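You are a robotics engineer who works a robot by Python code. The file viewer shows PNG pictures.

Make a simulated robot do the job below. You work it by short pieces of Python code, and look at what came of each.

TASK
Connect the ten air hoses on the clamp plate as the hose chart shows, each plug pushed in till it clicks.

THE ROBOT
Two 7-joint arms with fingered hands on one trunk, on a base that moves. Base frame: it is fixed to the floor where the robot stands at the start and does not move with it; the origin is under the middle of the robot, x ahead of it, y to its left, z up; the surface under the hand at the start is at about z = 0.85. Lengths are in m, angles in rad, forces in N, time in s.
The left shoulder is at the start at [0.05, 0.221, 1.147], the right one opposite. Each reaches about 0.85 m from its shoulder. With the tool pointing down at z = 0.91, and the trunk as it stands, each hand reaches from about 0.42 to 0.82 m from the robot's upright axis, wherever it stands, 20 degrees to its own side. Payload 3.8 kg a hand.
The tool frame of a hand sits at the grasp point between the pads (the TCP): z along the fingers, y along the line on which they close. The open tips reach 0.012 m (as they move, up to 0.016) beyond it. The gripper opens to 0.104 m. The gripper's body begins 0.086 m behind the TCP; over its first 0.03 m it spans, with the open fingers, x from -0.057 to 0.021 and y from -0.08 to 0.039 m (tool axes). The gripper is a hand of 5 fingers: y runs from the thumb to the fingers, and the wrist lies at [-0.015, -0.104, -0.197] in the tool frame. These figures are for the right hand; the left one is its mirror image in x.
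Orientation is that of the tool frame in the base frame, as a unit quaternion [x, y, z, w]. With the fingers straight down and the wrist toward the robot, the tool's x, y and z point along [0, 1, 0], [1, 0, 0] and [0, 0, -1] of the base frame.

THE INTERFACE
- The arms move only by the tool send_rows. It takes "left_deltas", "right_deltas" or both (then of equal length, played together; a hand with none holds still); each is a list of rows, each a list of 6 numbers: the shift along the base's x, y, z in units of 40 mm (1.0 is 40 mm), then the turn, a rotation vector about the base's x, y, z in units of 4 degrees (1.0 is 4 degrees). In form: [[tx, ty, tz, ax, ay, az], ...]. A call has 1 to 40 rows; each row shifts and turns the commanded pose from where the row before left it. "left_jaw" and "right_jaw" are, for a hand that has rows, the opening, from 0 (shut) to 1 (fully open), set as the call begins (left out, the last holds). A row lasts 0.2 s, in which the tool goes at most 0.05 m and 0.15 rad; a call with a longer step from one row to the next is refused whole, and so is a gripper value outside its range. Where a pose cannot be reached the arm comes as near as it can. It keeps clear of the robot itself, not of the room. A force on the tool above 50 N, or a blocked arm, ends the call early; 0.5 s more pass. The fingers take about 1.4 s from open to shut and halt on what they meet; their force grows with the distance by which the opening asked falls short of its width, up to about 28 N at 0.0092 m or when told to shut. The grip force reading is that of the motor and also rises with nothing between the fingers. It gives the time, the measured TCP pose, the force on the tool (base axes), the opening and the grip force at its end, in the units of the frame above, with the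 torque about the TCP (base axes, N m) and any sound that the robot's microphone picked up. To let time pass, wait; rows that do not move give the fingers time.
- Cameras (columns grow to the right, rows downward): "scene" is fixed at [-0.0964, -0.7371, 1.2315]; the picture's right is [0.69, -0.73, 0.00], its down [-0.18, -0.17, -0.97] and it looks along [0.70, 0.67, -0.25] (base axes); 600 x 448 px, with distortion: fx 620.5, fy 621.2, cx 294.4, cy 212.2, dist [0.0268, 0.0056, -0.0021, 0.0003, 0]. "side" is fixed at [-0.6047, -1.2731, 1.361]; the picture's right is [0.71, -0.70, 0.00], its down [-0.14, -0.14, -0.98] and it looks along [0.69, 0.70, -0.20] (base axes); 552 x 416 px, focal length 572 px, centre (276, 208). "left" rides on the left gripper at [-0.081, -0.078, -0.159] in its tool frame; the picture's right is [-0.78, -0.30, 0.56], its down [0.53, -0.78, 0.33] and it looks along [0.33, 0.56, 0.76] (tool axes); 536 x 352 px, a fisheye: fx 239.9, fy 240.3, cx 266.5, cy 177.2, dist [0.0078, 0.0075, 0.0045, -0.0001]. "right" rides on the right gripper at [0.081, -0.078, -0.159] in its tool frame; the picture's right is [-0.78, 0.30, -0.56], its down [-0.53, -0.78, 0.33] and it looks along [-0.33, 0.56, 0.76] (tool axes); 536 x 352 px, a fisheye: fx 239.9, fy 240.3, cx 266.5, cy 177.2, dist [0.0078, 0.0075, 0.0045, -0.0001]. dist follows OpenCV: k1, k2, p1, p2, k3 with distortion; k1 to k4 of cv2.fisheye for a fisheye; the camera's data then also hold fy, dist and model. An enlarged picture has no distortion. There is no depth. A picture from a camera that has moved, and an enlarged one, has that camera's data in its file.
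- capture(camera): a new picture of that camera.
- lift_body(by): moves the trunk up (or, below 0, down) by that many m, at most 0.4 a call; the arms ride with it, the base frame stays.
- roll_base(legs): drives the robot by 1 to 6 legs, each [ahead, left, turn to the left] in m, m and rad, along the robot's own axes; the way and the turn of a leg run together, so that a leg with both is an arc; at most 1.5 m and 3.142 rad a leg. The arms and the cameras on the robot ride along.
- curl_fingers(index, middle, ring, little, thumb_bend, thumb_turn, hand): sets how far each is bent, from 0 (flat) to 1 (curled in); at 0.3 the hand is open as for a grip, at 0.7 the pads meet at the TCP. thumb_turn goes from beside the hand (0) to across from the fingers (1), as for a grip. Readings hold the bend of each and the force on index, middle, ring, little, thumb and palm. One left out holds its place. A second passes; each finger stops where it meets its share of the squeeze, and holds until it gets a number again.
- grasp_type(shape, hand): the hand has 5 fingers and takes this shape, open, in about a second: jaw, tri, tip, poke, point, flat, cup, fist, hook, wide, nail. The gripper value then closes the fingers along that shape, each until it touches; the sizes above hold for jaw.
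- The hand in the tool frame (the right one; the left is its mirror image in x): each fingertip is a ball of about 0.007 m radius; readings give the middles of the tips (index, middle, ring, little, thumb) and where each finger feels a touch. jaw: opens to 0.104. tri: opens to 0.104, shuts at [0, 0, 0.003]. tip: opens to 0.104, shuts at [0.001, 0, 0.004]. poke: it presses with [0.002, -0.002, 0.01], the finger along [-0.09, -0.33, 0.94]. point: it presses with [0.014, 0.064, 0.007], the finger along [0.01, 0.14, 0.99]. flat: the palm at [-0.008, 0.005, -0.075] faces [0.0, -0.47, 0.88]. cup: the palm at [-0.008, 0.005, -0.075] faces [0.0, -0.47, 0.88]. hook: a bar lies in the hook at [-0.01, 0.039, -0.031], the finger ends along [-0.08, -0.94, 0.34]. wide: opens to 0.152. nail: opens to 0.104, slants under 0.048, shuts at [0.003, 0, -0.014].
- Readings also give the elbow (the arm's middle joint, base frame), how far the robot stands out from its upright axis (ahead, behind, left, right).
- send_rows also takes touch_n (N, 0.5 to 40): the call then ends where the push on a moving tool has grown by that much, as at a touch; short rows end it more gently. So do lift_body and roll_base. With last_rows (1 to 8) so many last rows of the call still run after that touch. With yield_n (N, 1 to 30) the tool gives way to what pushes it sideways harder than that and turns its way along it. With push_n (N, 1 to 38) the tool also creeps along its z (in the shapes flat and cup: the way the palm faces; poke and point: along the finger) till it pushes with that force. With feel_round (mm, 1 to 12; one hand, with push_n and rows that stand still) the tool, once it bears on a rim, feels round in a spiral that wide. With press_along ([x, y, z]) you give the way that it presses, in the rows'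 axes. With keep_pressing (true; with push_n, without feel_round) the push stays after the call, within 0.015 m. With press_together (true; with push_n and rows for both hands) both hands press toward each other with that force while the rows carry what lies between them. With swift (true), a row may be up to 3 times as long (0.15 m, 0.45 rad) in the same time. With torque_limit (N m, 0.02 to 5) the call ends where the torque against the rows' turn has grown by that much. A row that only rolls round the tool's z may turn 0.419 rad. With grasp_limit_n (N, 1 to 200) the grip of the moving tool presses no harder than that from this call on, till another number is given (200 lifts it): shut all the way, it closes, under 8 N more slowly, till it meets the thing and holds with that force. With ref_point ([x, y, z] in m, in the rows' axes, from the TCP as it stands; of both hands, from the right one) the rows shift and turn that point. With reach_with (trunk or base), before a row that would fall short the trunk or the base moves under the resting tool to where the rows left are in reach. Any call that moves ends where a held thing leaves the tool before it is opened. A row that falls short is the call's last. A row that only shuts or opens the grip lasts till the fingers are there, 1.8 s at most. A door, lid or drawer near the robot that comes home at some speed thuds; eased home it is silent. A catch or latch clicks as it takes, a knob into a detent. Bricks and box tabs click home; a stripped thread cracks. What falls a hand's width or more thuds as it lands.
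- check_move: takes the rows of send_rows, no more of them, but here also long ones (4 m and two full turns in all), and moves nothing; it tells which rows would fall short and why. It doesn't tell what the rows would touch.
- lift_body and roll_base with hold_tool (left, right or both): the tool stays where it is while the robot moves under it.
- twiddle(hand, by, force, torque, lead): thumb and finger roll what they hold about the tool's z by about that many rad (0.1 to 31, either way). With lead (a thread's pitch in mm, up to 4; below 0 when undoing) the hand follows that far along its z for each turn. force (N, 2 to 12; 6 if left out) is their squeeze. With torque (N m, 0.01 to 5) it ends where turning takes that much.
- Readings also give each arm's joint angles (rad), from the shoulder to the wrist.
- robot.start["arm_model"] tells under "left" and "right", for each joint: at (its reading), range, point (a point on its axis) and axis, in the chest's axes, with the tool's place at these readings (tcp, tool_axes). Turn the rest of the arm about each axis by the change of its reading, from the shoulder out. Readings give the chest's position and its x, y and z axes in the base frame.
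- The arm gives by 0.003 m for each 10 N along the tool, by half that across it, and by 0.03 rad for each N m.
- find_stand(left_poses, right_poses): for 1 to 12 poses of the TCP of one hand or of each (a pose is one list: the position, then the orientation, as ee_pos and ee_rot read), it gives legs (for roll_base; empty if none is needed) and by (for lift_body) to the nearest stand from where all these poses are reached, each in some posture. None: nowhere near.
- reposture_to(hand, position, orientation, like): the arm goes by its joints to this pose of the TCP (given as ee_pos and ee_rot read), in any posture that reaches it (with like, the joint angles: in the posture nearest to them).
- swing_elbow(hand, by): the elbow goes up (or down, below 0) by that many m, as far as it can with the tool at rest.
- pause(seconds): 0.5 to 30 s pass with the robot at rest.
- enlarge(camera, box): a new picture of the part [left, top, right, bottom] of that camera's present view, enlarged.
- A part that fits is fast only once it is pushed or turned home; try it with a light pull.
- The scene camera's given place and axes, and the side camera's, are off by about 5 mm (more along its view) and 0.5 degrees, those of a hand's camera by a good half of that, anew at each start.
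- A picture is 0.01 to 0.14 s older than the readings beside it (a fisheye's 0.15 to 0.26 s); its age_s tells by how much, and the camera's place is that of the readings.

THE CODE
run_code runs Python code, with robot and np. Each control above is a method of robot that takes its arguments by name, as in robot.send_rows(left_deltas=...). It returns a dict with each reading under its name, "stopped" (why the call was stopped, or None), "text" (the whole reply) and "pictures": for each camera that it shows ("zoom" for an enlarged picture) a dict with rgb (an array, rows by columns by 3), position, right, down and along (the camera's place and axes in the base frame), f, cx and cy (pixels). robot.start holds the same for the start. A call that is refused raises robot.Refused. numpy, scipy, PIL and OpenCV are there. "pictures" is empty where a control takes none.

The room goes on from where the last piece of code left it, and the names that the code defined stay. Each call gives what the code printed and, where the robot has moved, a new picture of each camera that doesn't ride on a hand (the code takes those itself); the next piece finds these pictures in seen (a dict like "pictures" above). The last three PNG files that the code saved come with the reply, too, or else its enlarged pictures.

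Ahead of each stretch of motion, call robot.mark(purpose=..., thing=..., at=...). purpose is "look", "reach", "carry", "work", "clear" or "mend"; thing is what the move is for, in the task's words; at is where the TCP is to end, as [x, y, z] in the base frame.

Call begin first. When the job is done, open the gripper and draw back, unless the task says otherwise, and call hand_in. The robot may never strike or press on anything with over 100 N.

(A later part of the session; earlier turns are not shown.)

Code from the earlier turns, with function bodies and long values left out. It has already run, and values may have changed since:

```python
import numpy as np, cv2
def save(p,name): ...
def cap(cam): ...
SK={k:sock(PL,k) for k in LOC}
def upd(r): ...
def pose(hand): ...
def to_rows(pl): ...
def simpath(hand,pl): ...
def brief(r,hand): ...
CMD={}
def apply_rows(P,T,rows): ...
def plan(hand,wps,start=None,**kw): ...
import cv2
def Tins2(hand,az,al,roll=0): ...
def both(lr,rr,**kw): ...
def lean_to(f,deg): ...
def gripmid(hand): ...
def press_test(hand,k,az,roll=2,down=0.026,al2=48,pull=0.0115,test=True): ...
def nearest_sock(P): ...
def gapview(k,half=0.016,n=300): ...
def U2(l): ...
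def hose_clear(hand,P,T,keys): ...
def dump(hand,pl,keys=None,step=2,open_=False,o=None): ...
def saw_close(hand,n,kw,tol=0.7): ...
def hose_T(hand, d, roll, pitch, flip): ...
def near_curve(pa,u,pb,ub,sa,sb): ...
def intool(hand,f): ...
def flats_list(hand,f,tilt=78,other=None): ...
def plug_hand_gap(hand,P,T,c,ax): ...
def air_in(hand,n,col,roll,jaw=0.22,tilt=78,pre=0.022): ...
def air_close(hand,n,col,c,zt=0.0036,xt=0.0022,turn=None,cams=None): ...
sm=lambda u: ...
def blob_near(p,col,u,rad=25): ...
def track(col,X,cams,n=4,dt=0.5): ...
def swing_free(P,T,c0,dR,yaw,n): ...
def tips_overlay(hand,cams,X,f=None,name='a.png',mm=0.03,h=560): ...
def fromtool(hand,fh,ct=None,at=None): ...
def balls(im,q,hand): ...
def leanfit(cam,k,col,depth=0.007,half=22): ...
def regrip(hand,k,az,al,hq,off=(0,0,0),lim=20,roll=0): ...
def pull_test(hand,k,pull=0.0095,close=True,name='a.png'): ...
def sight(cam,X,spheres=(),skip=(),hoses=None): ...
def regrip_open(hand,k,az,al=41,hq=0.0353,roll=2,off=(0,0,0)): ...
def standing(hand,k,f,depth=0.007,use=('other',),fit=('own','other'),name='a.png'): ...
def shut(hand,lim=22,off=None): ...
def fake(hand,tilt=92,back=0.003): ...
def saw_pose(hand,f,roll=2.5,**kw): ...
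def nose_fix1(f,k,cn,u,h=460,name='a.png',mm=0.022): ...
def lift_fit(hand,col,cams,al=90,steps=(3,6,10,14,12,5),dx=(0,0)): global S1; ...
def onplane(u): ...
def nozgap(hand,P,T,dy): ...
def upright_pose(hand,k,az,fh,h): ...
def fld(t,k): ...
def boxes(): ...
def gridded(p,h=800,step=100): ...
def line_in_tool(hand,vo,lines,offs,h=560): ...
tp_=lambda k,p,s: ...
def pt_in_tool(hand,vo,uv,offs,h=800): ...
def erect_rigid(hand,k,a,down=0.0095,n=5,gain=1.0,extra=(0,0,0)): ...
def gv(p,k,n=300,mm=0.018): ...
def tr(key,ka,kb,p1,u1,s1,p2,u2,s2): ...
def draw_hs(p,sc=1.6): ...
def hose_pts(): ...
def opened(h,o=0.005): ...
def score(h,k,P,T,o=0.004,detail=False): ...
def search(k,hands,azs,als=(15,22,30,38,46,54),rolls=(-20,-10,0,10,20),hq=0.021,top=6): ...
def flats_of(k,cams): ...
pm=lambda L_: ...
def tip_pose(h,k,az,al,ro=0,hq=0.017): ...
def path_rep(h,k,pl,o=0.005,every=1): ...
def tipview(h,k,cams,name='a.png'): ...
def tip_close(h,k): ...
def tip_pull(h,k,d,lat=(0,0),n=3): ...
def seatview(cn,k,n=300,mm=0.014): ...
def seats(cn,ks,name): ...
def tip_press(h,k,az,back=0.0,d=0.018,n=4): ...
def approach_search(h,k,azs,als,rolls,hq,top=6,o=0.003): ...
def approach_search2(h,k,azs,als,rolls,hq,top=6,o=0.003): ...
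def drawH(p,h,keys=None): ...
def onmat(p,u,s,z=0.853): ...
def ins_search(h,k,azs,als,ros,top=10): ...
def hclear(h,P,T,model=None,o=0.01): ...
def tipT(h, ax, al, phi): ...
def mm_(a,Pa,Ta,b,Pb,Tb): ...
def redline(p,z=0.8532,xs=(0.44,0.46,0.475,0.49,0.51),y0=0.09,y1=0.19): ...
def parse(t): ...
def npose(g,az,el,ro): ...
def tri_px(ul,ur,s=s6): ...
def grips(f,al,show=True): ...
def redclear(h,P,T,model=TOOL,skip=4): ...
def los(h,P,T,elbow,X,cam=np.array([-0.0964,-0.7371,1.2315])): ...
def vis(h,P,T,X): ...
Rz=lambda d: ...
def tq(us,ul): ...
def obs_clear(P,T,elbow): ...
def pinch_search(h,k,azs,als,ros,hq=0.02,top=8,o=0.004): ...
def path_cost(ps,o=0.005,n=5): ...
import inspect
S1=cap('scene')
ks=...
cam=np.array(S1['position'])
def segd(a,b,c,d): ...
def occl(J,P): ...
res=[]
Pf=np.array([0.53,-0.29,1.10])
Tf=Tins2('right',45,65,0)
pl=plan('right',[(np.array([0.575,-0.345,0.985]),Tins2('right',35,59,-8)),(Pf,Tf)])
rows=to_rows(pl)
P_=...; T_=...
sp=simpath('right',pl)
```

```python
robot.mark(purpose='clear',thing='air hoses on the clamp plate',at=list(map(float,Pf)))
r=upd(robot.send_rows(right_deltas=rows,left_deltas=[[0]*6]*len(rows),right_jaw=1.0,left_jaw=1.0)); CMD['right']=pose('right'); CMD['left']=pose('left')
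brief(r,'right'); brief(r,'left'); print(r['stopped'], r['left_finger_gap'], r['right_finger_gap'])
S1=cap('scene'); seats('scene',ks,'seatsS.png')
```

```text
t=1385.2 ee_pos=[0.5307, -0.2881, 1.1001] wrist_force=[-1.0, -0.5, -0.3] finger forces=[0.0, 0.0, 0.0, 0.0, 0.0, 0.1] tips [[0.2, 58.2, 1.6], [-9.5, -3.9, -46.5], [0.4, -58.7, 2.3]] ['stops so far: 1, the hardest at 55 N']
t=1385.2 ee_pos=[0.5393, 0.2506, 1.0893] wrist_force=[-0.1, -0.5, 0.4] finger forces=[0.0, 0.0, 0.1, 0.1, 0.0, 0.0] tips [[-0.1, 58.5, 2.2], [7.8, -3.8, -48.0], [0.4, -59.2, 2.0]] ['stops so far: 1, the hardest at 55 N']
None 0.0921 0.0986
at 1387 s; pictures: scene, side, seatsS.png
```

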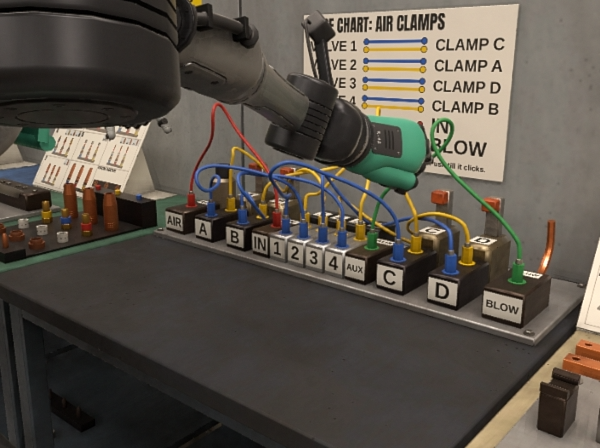

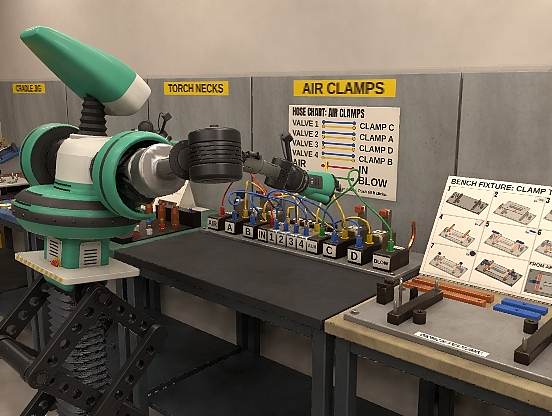

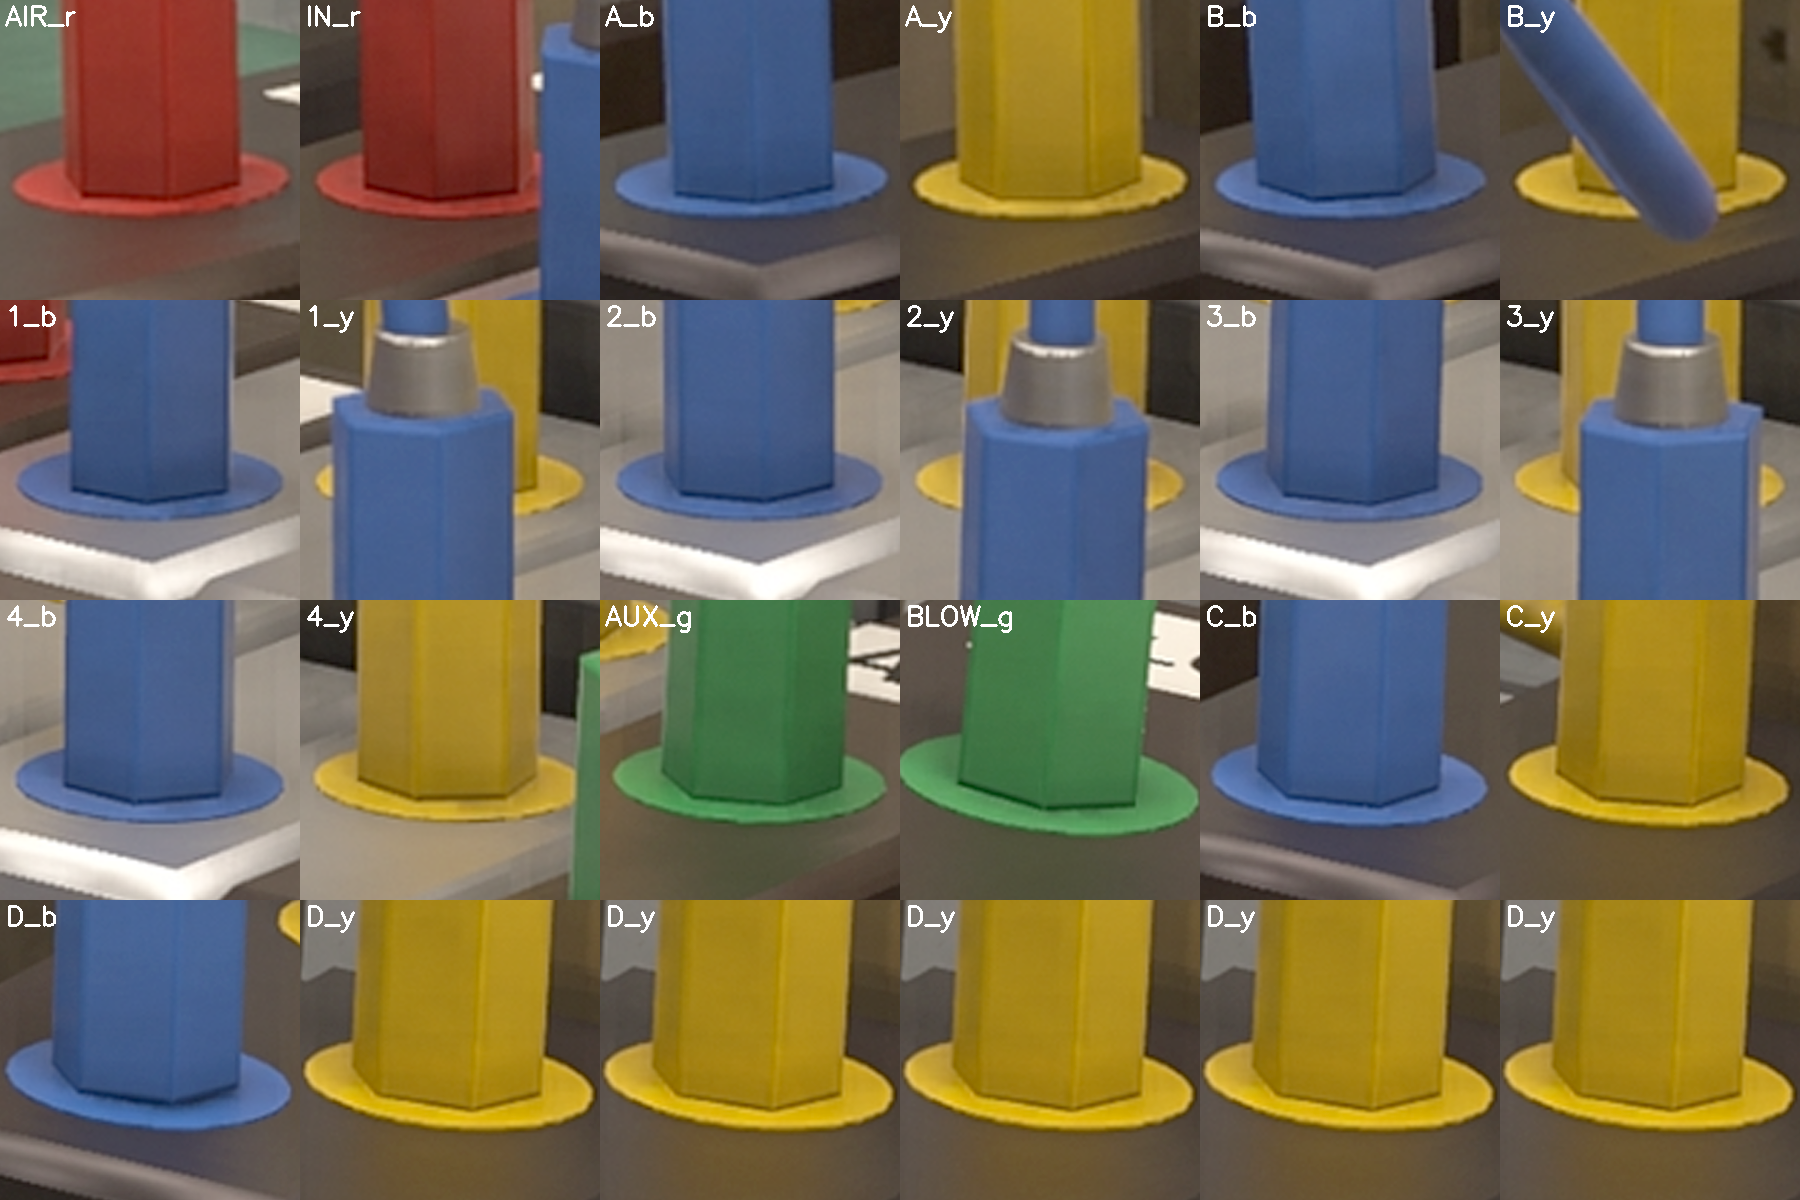

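```python
cap('right'); Rp=cap('right'); cap('left'); Lp=cap('left'); D1=cap('side')
kk=['1_y','2_y','3_y','4_y','B_y','A_y']
save(np.vstack([np.hstack([seatview(cn,k) for k in kk]) for cn in ['right','left','side']]),'yel.png')
z=robot.enlarge(camera='scene',box=[160,90,560,330])['pictures']['zoom']['rgb']
save(cv2.resize(z,None,fx=2,fy=2,interpolation=cv2.INTER_CUBIC),'all.png')
save(cv2.resize(np.vstack([Rp['rgb'],Lp['rgb']]),None,fx=2,fy=2,interpolation=cv2.INTER_CUBIC),'hands.png')
```

```text
at 1392 s; pictures: yel.png, all.png, hands.png
```

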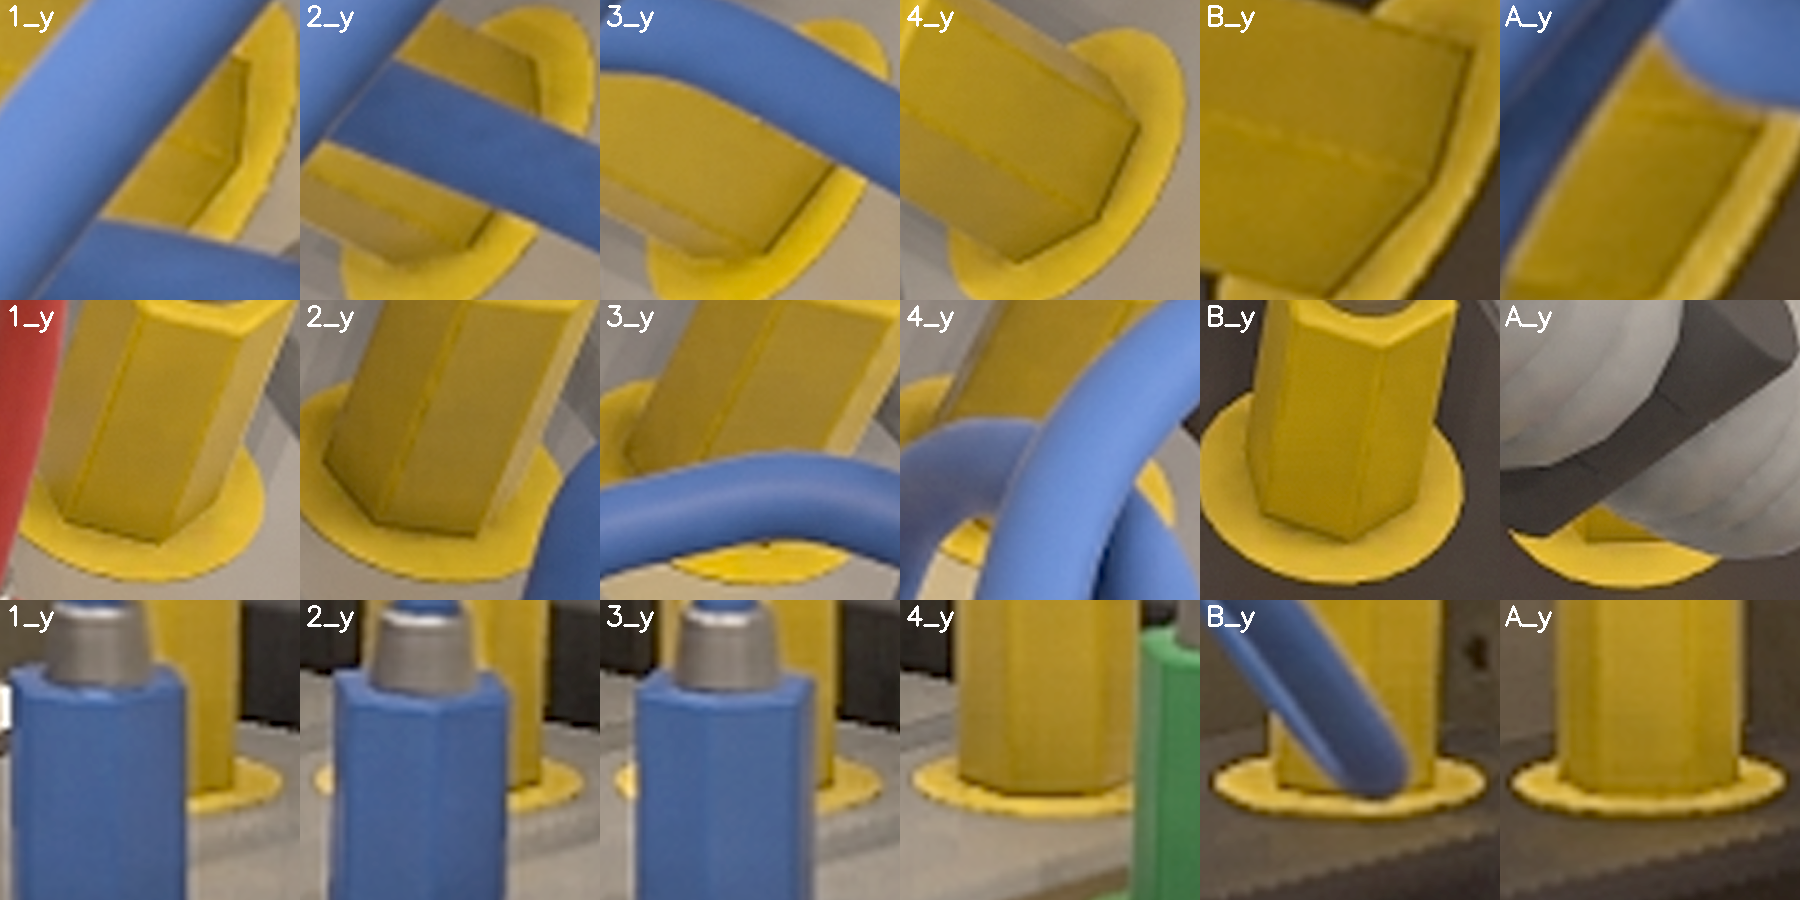

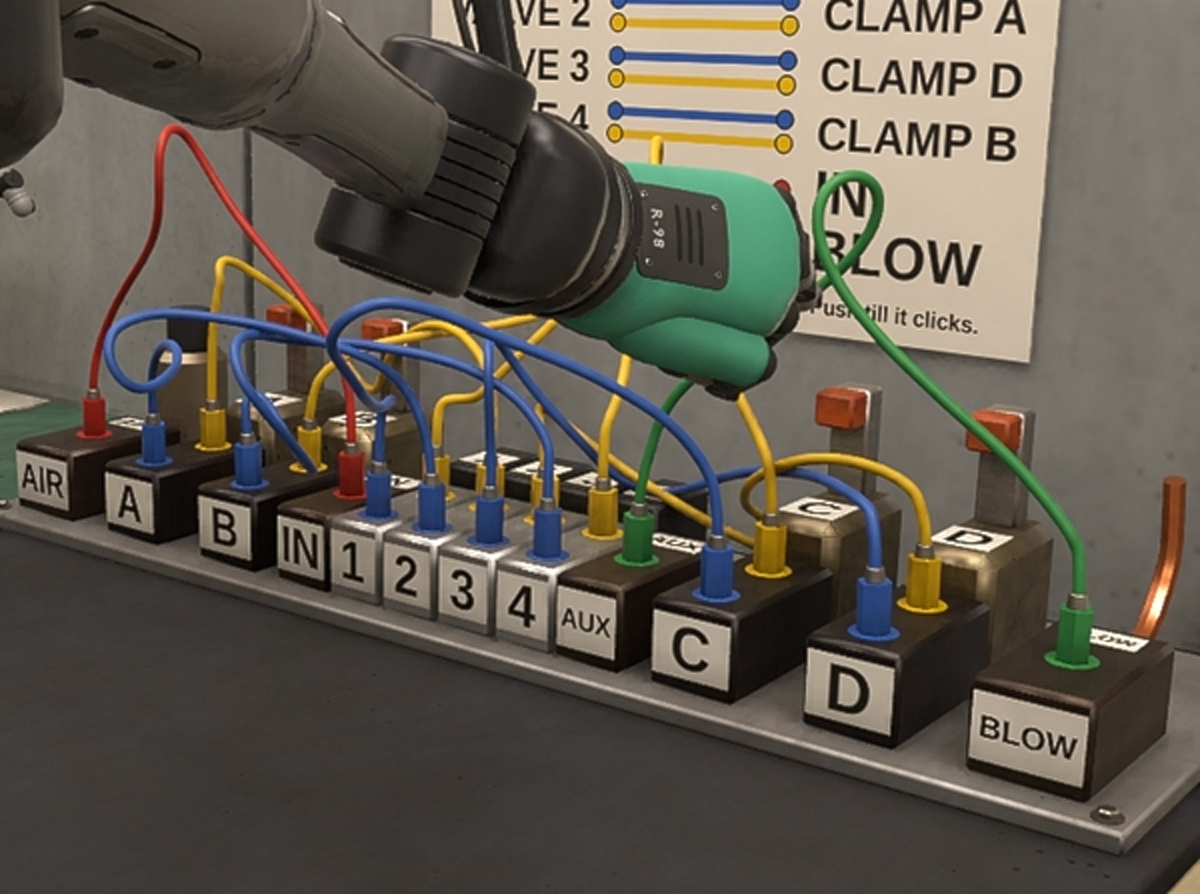

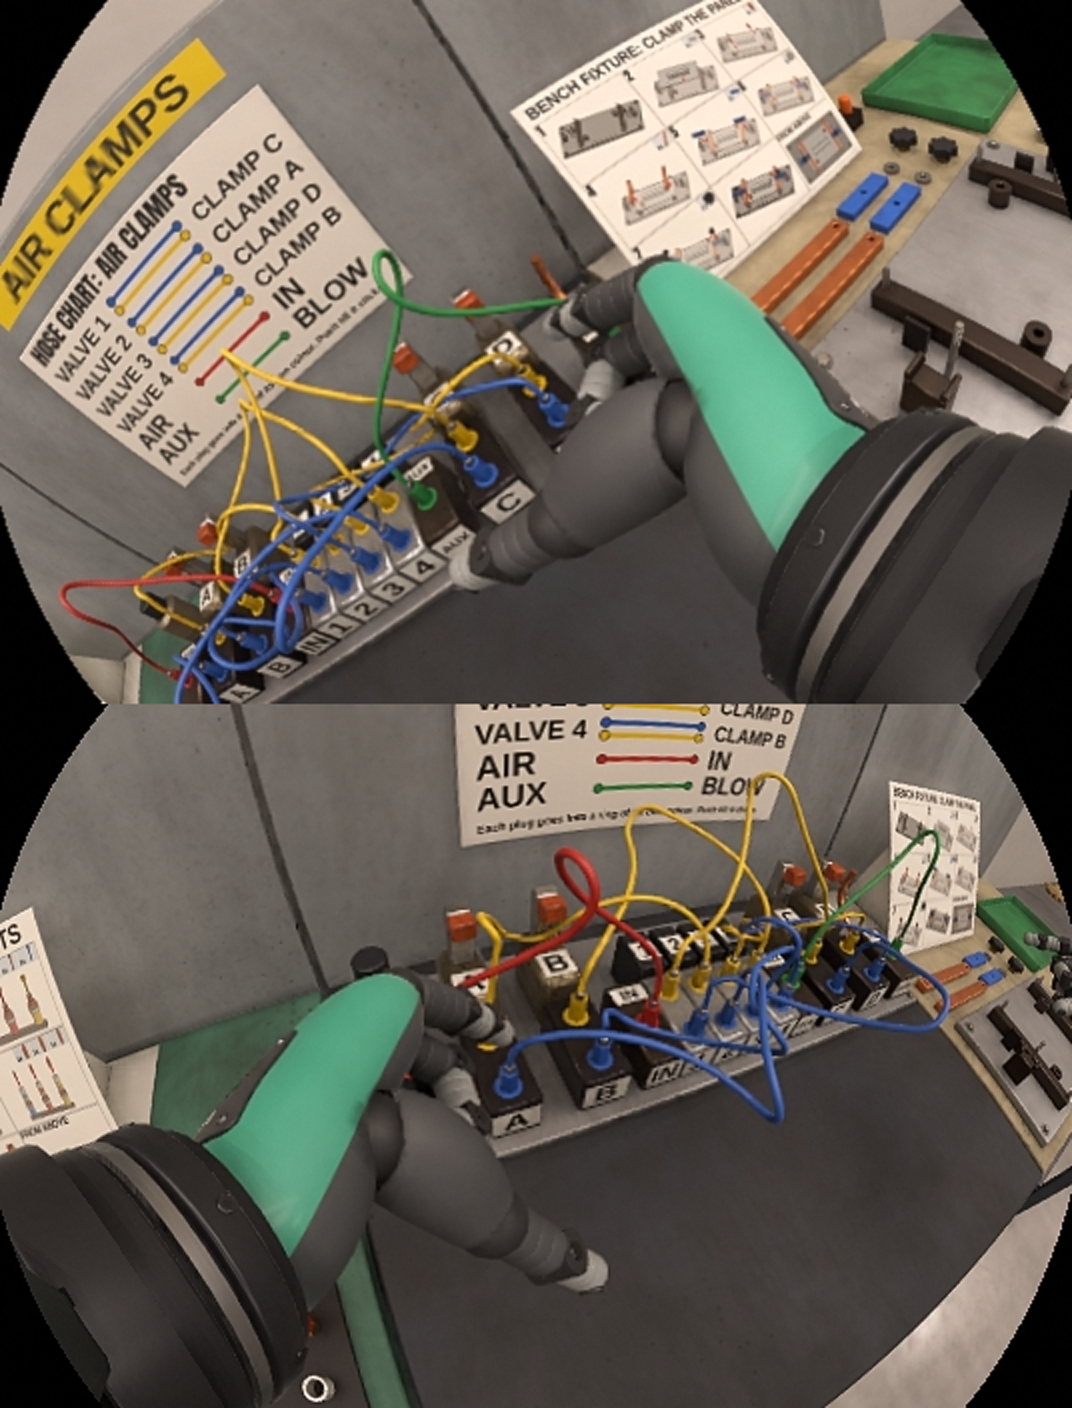

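Request:
hand_in()

```text
Handed in.
```

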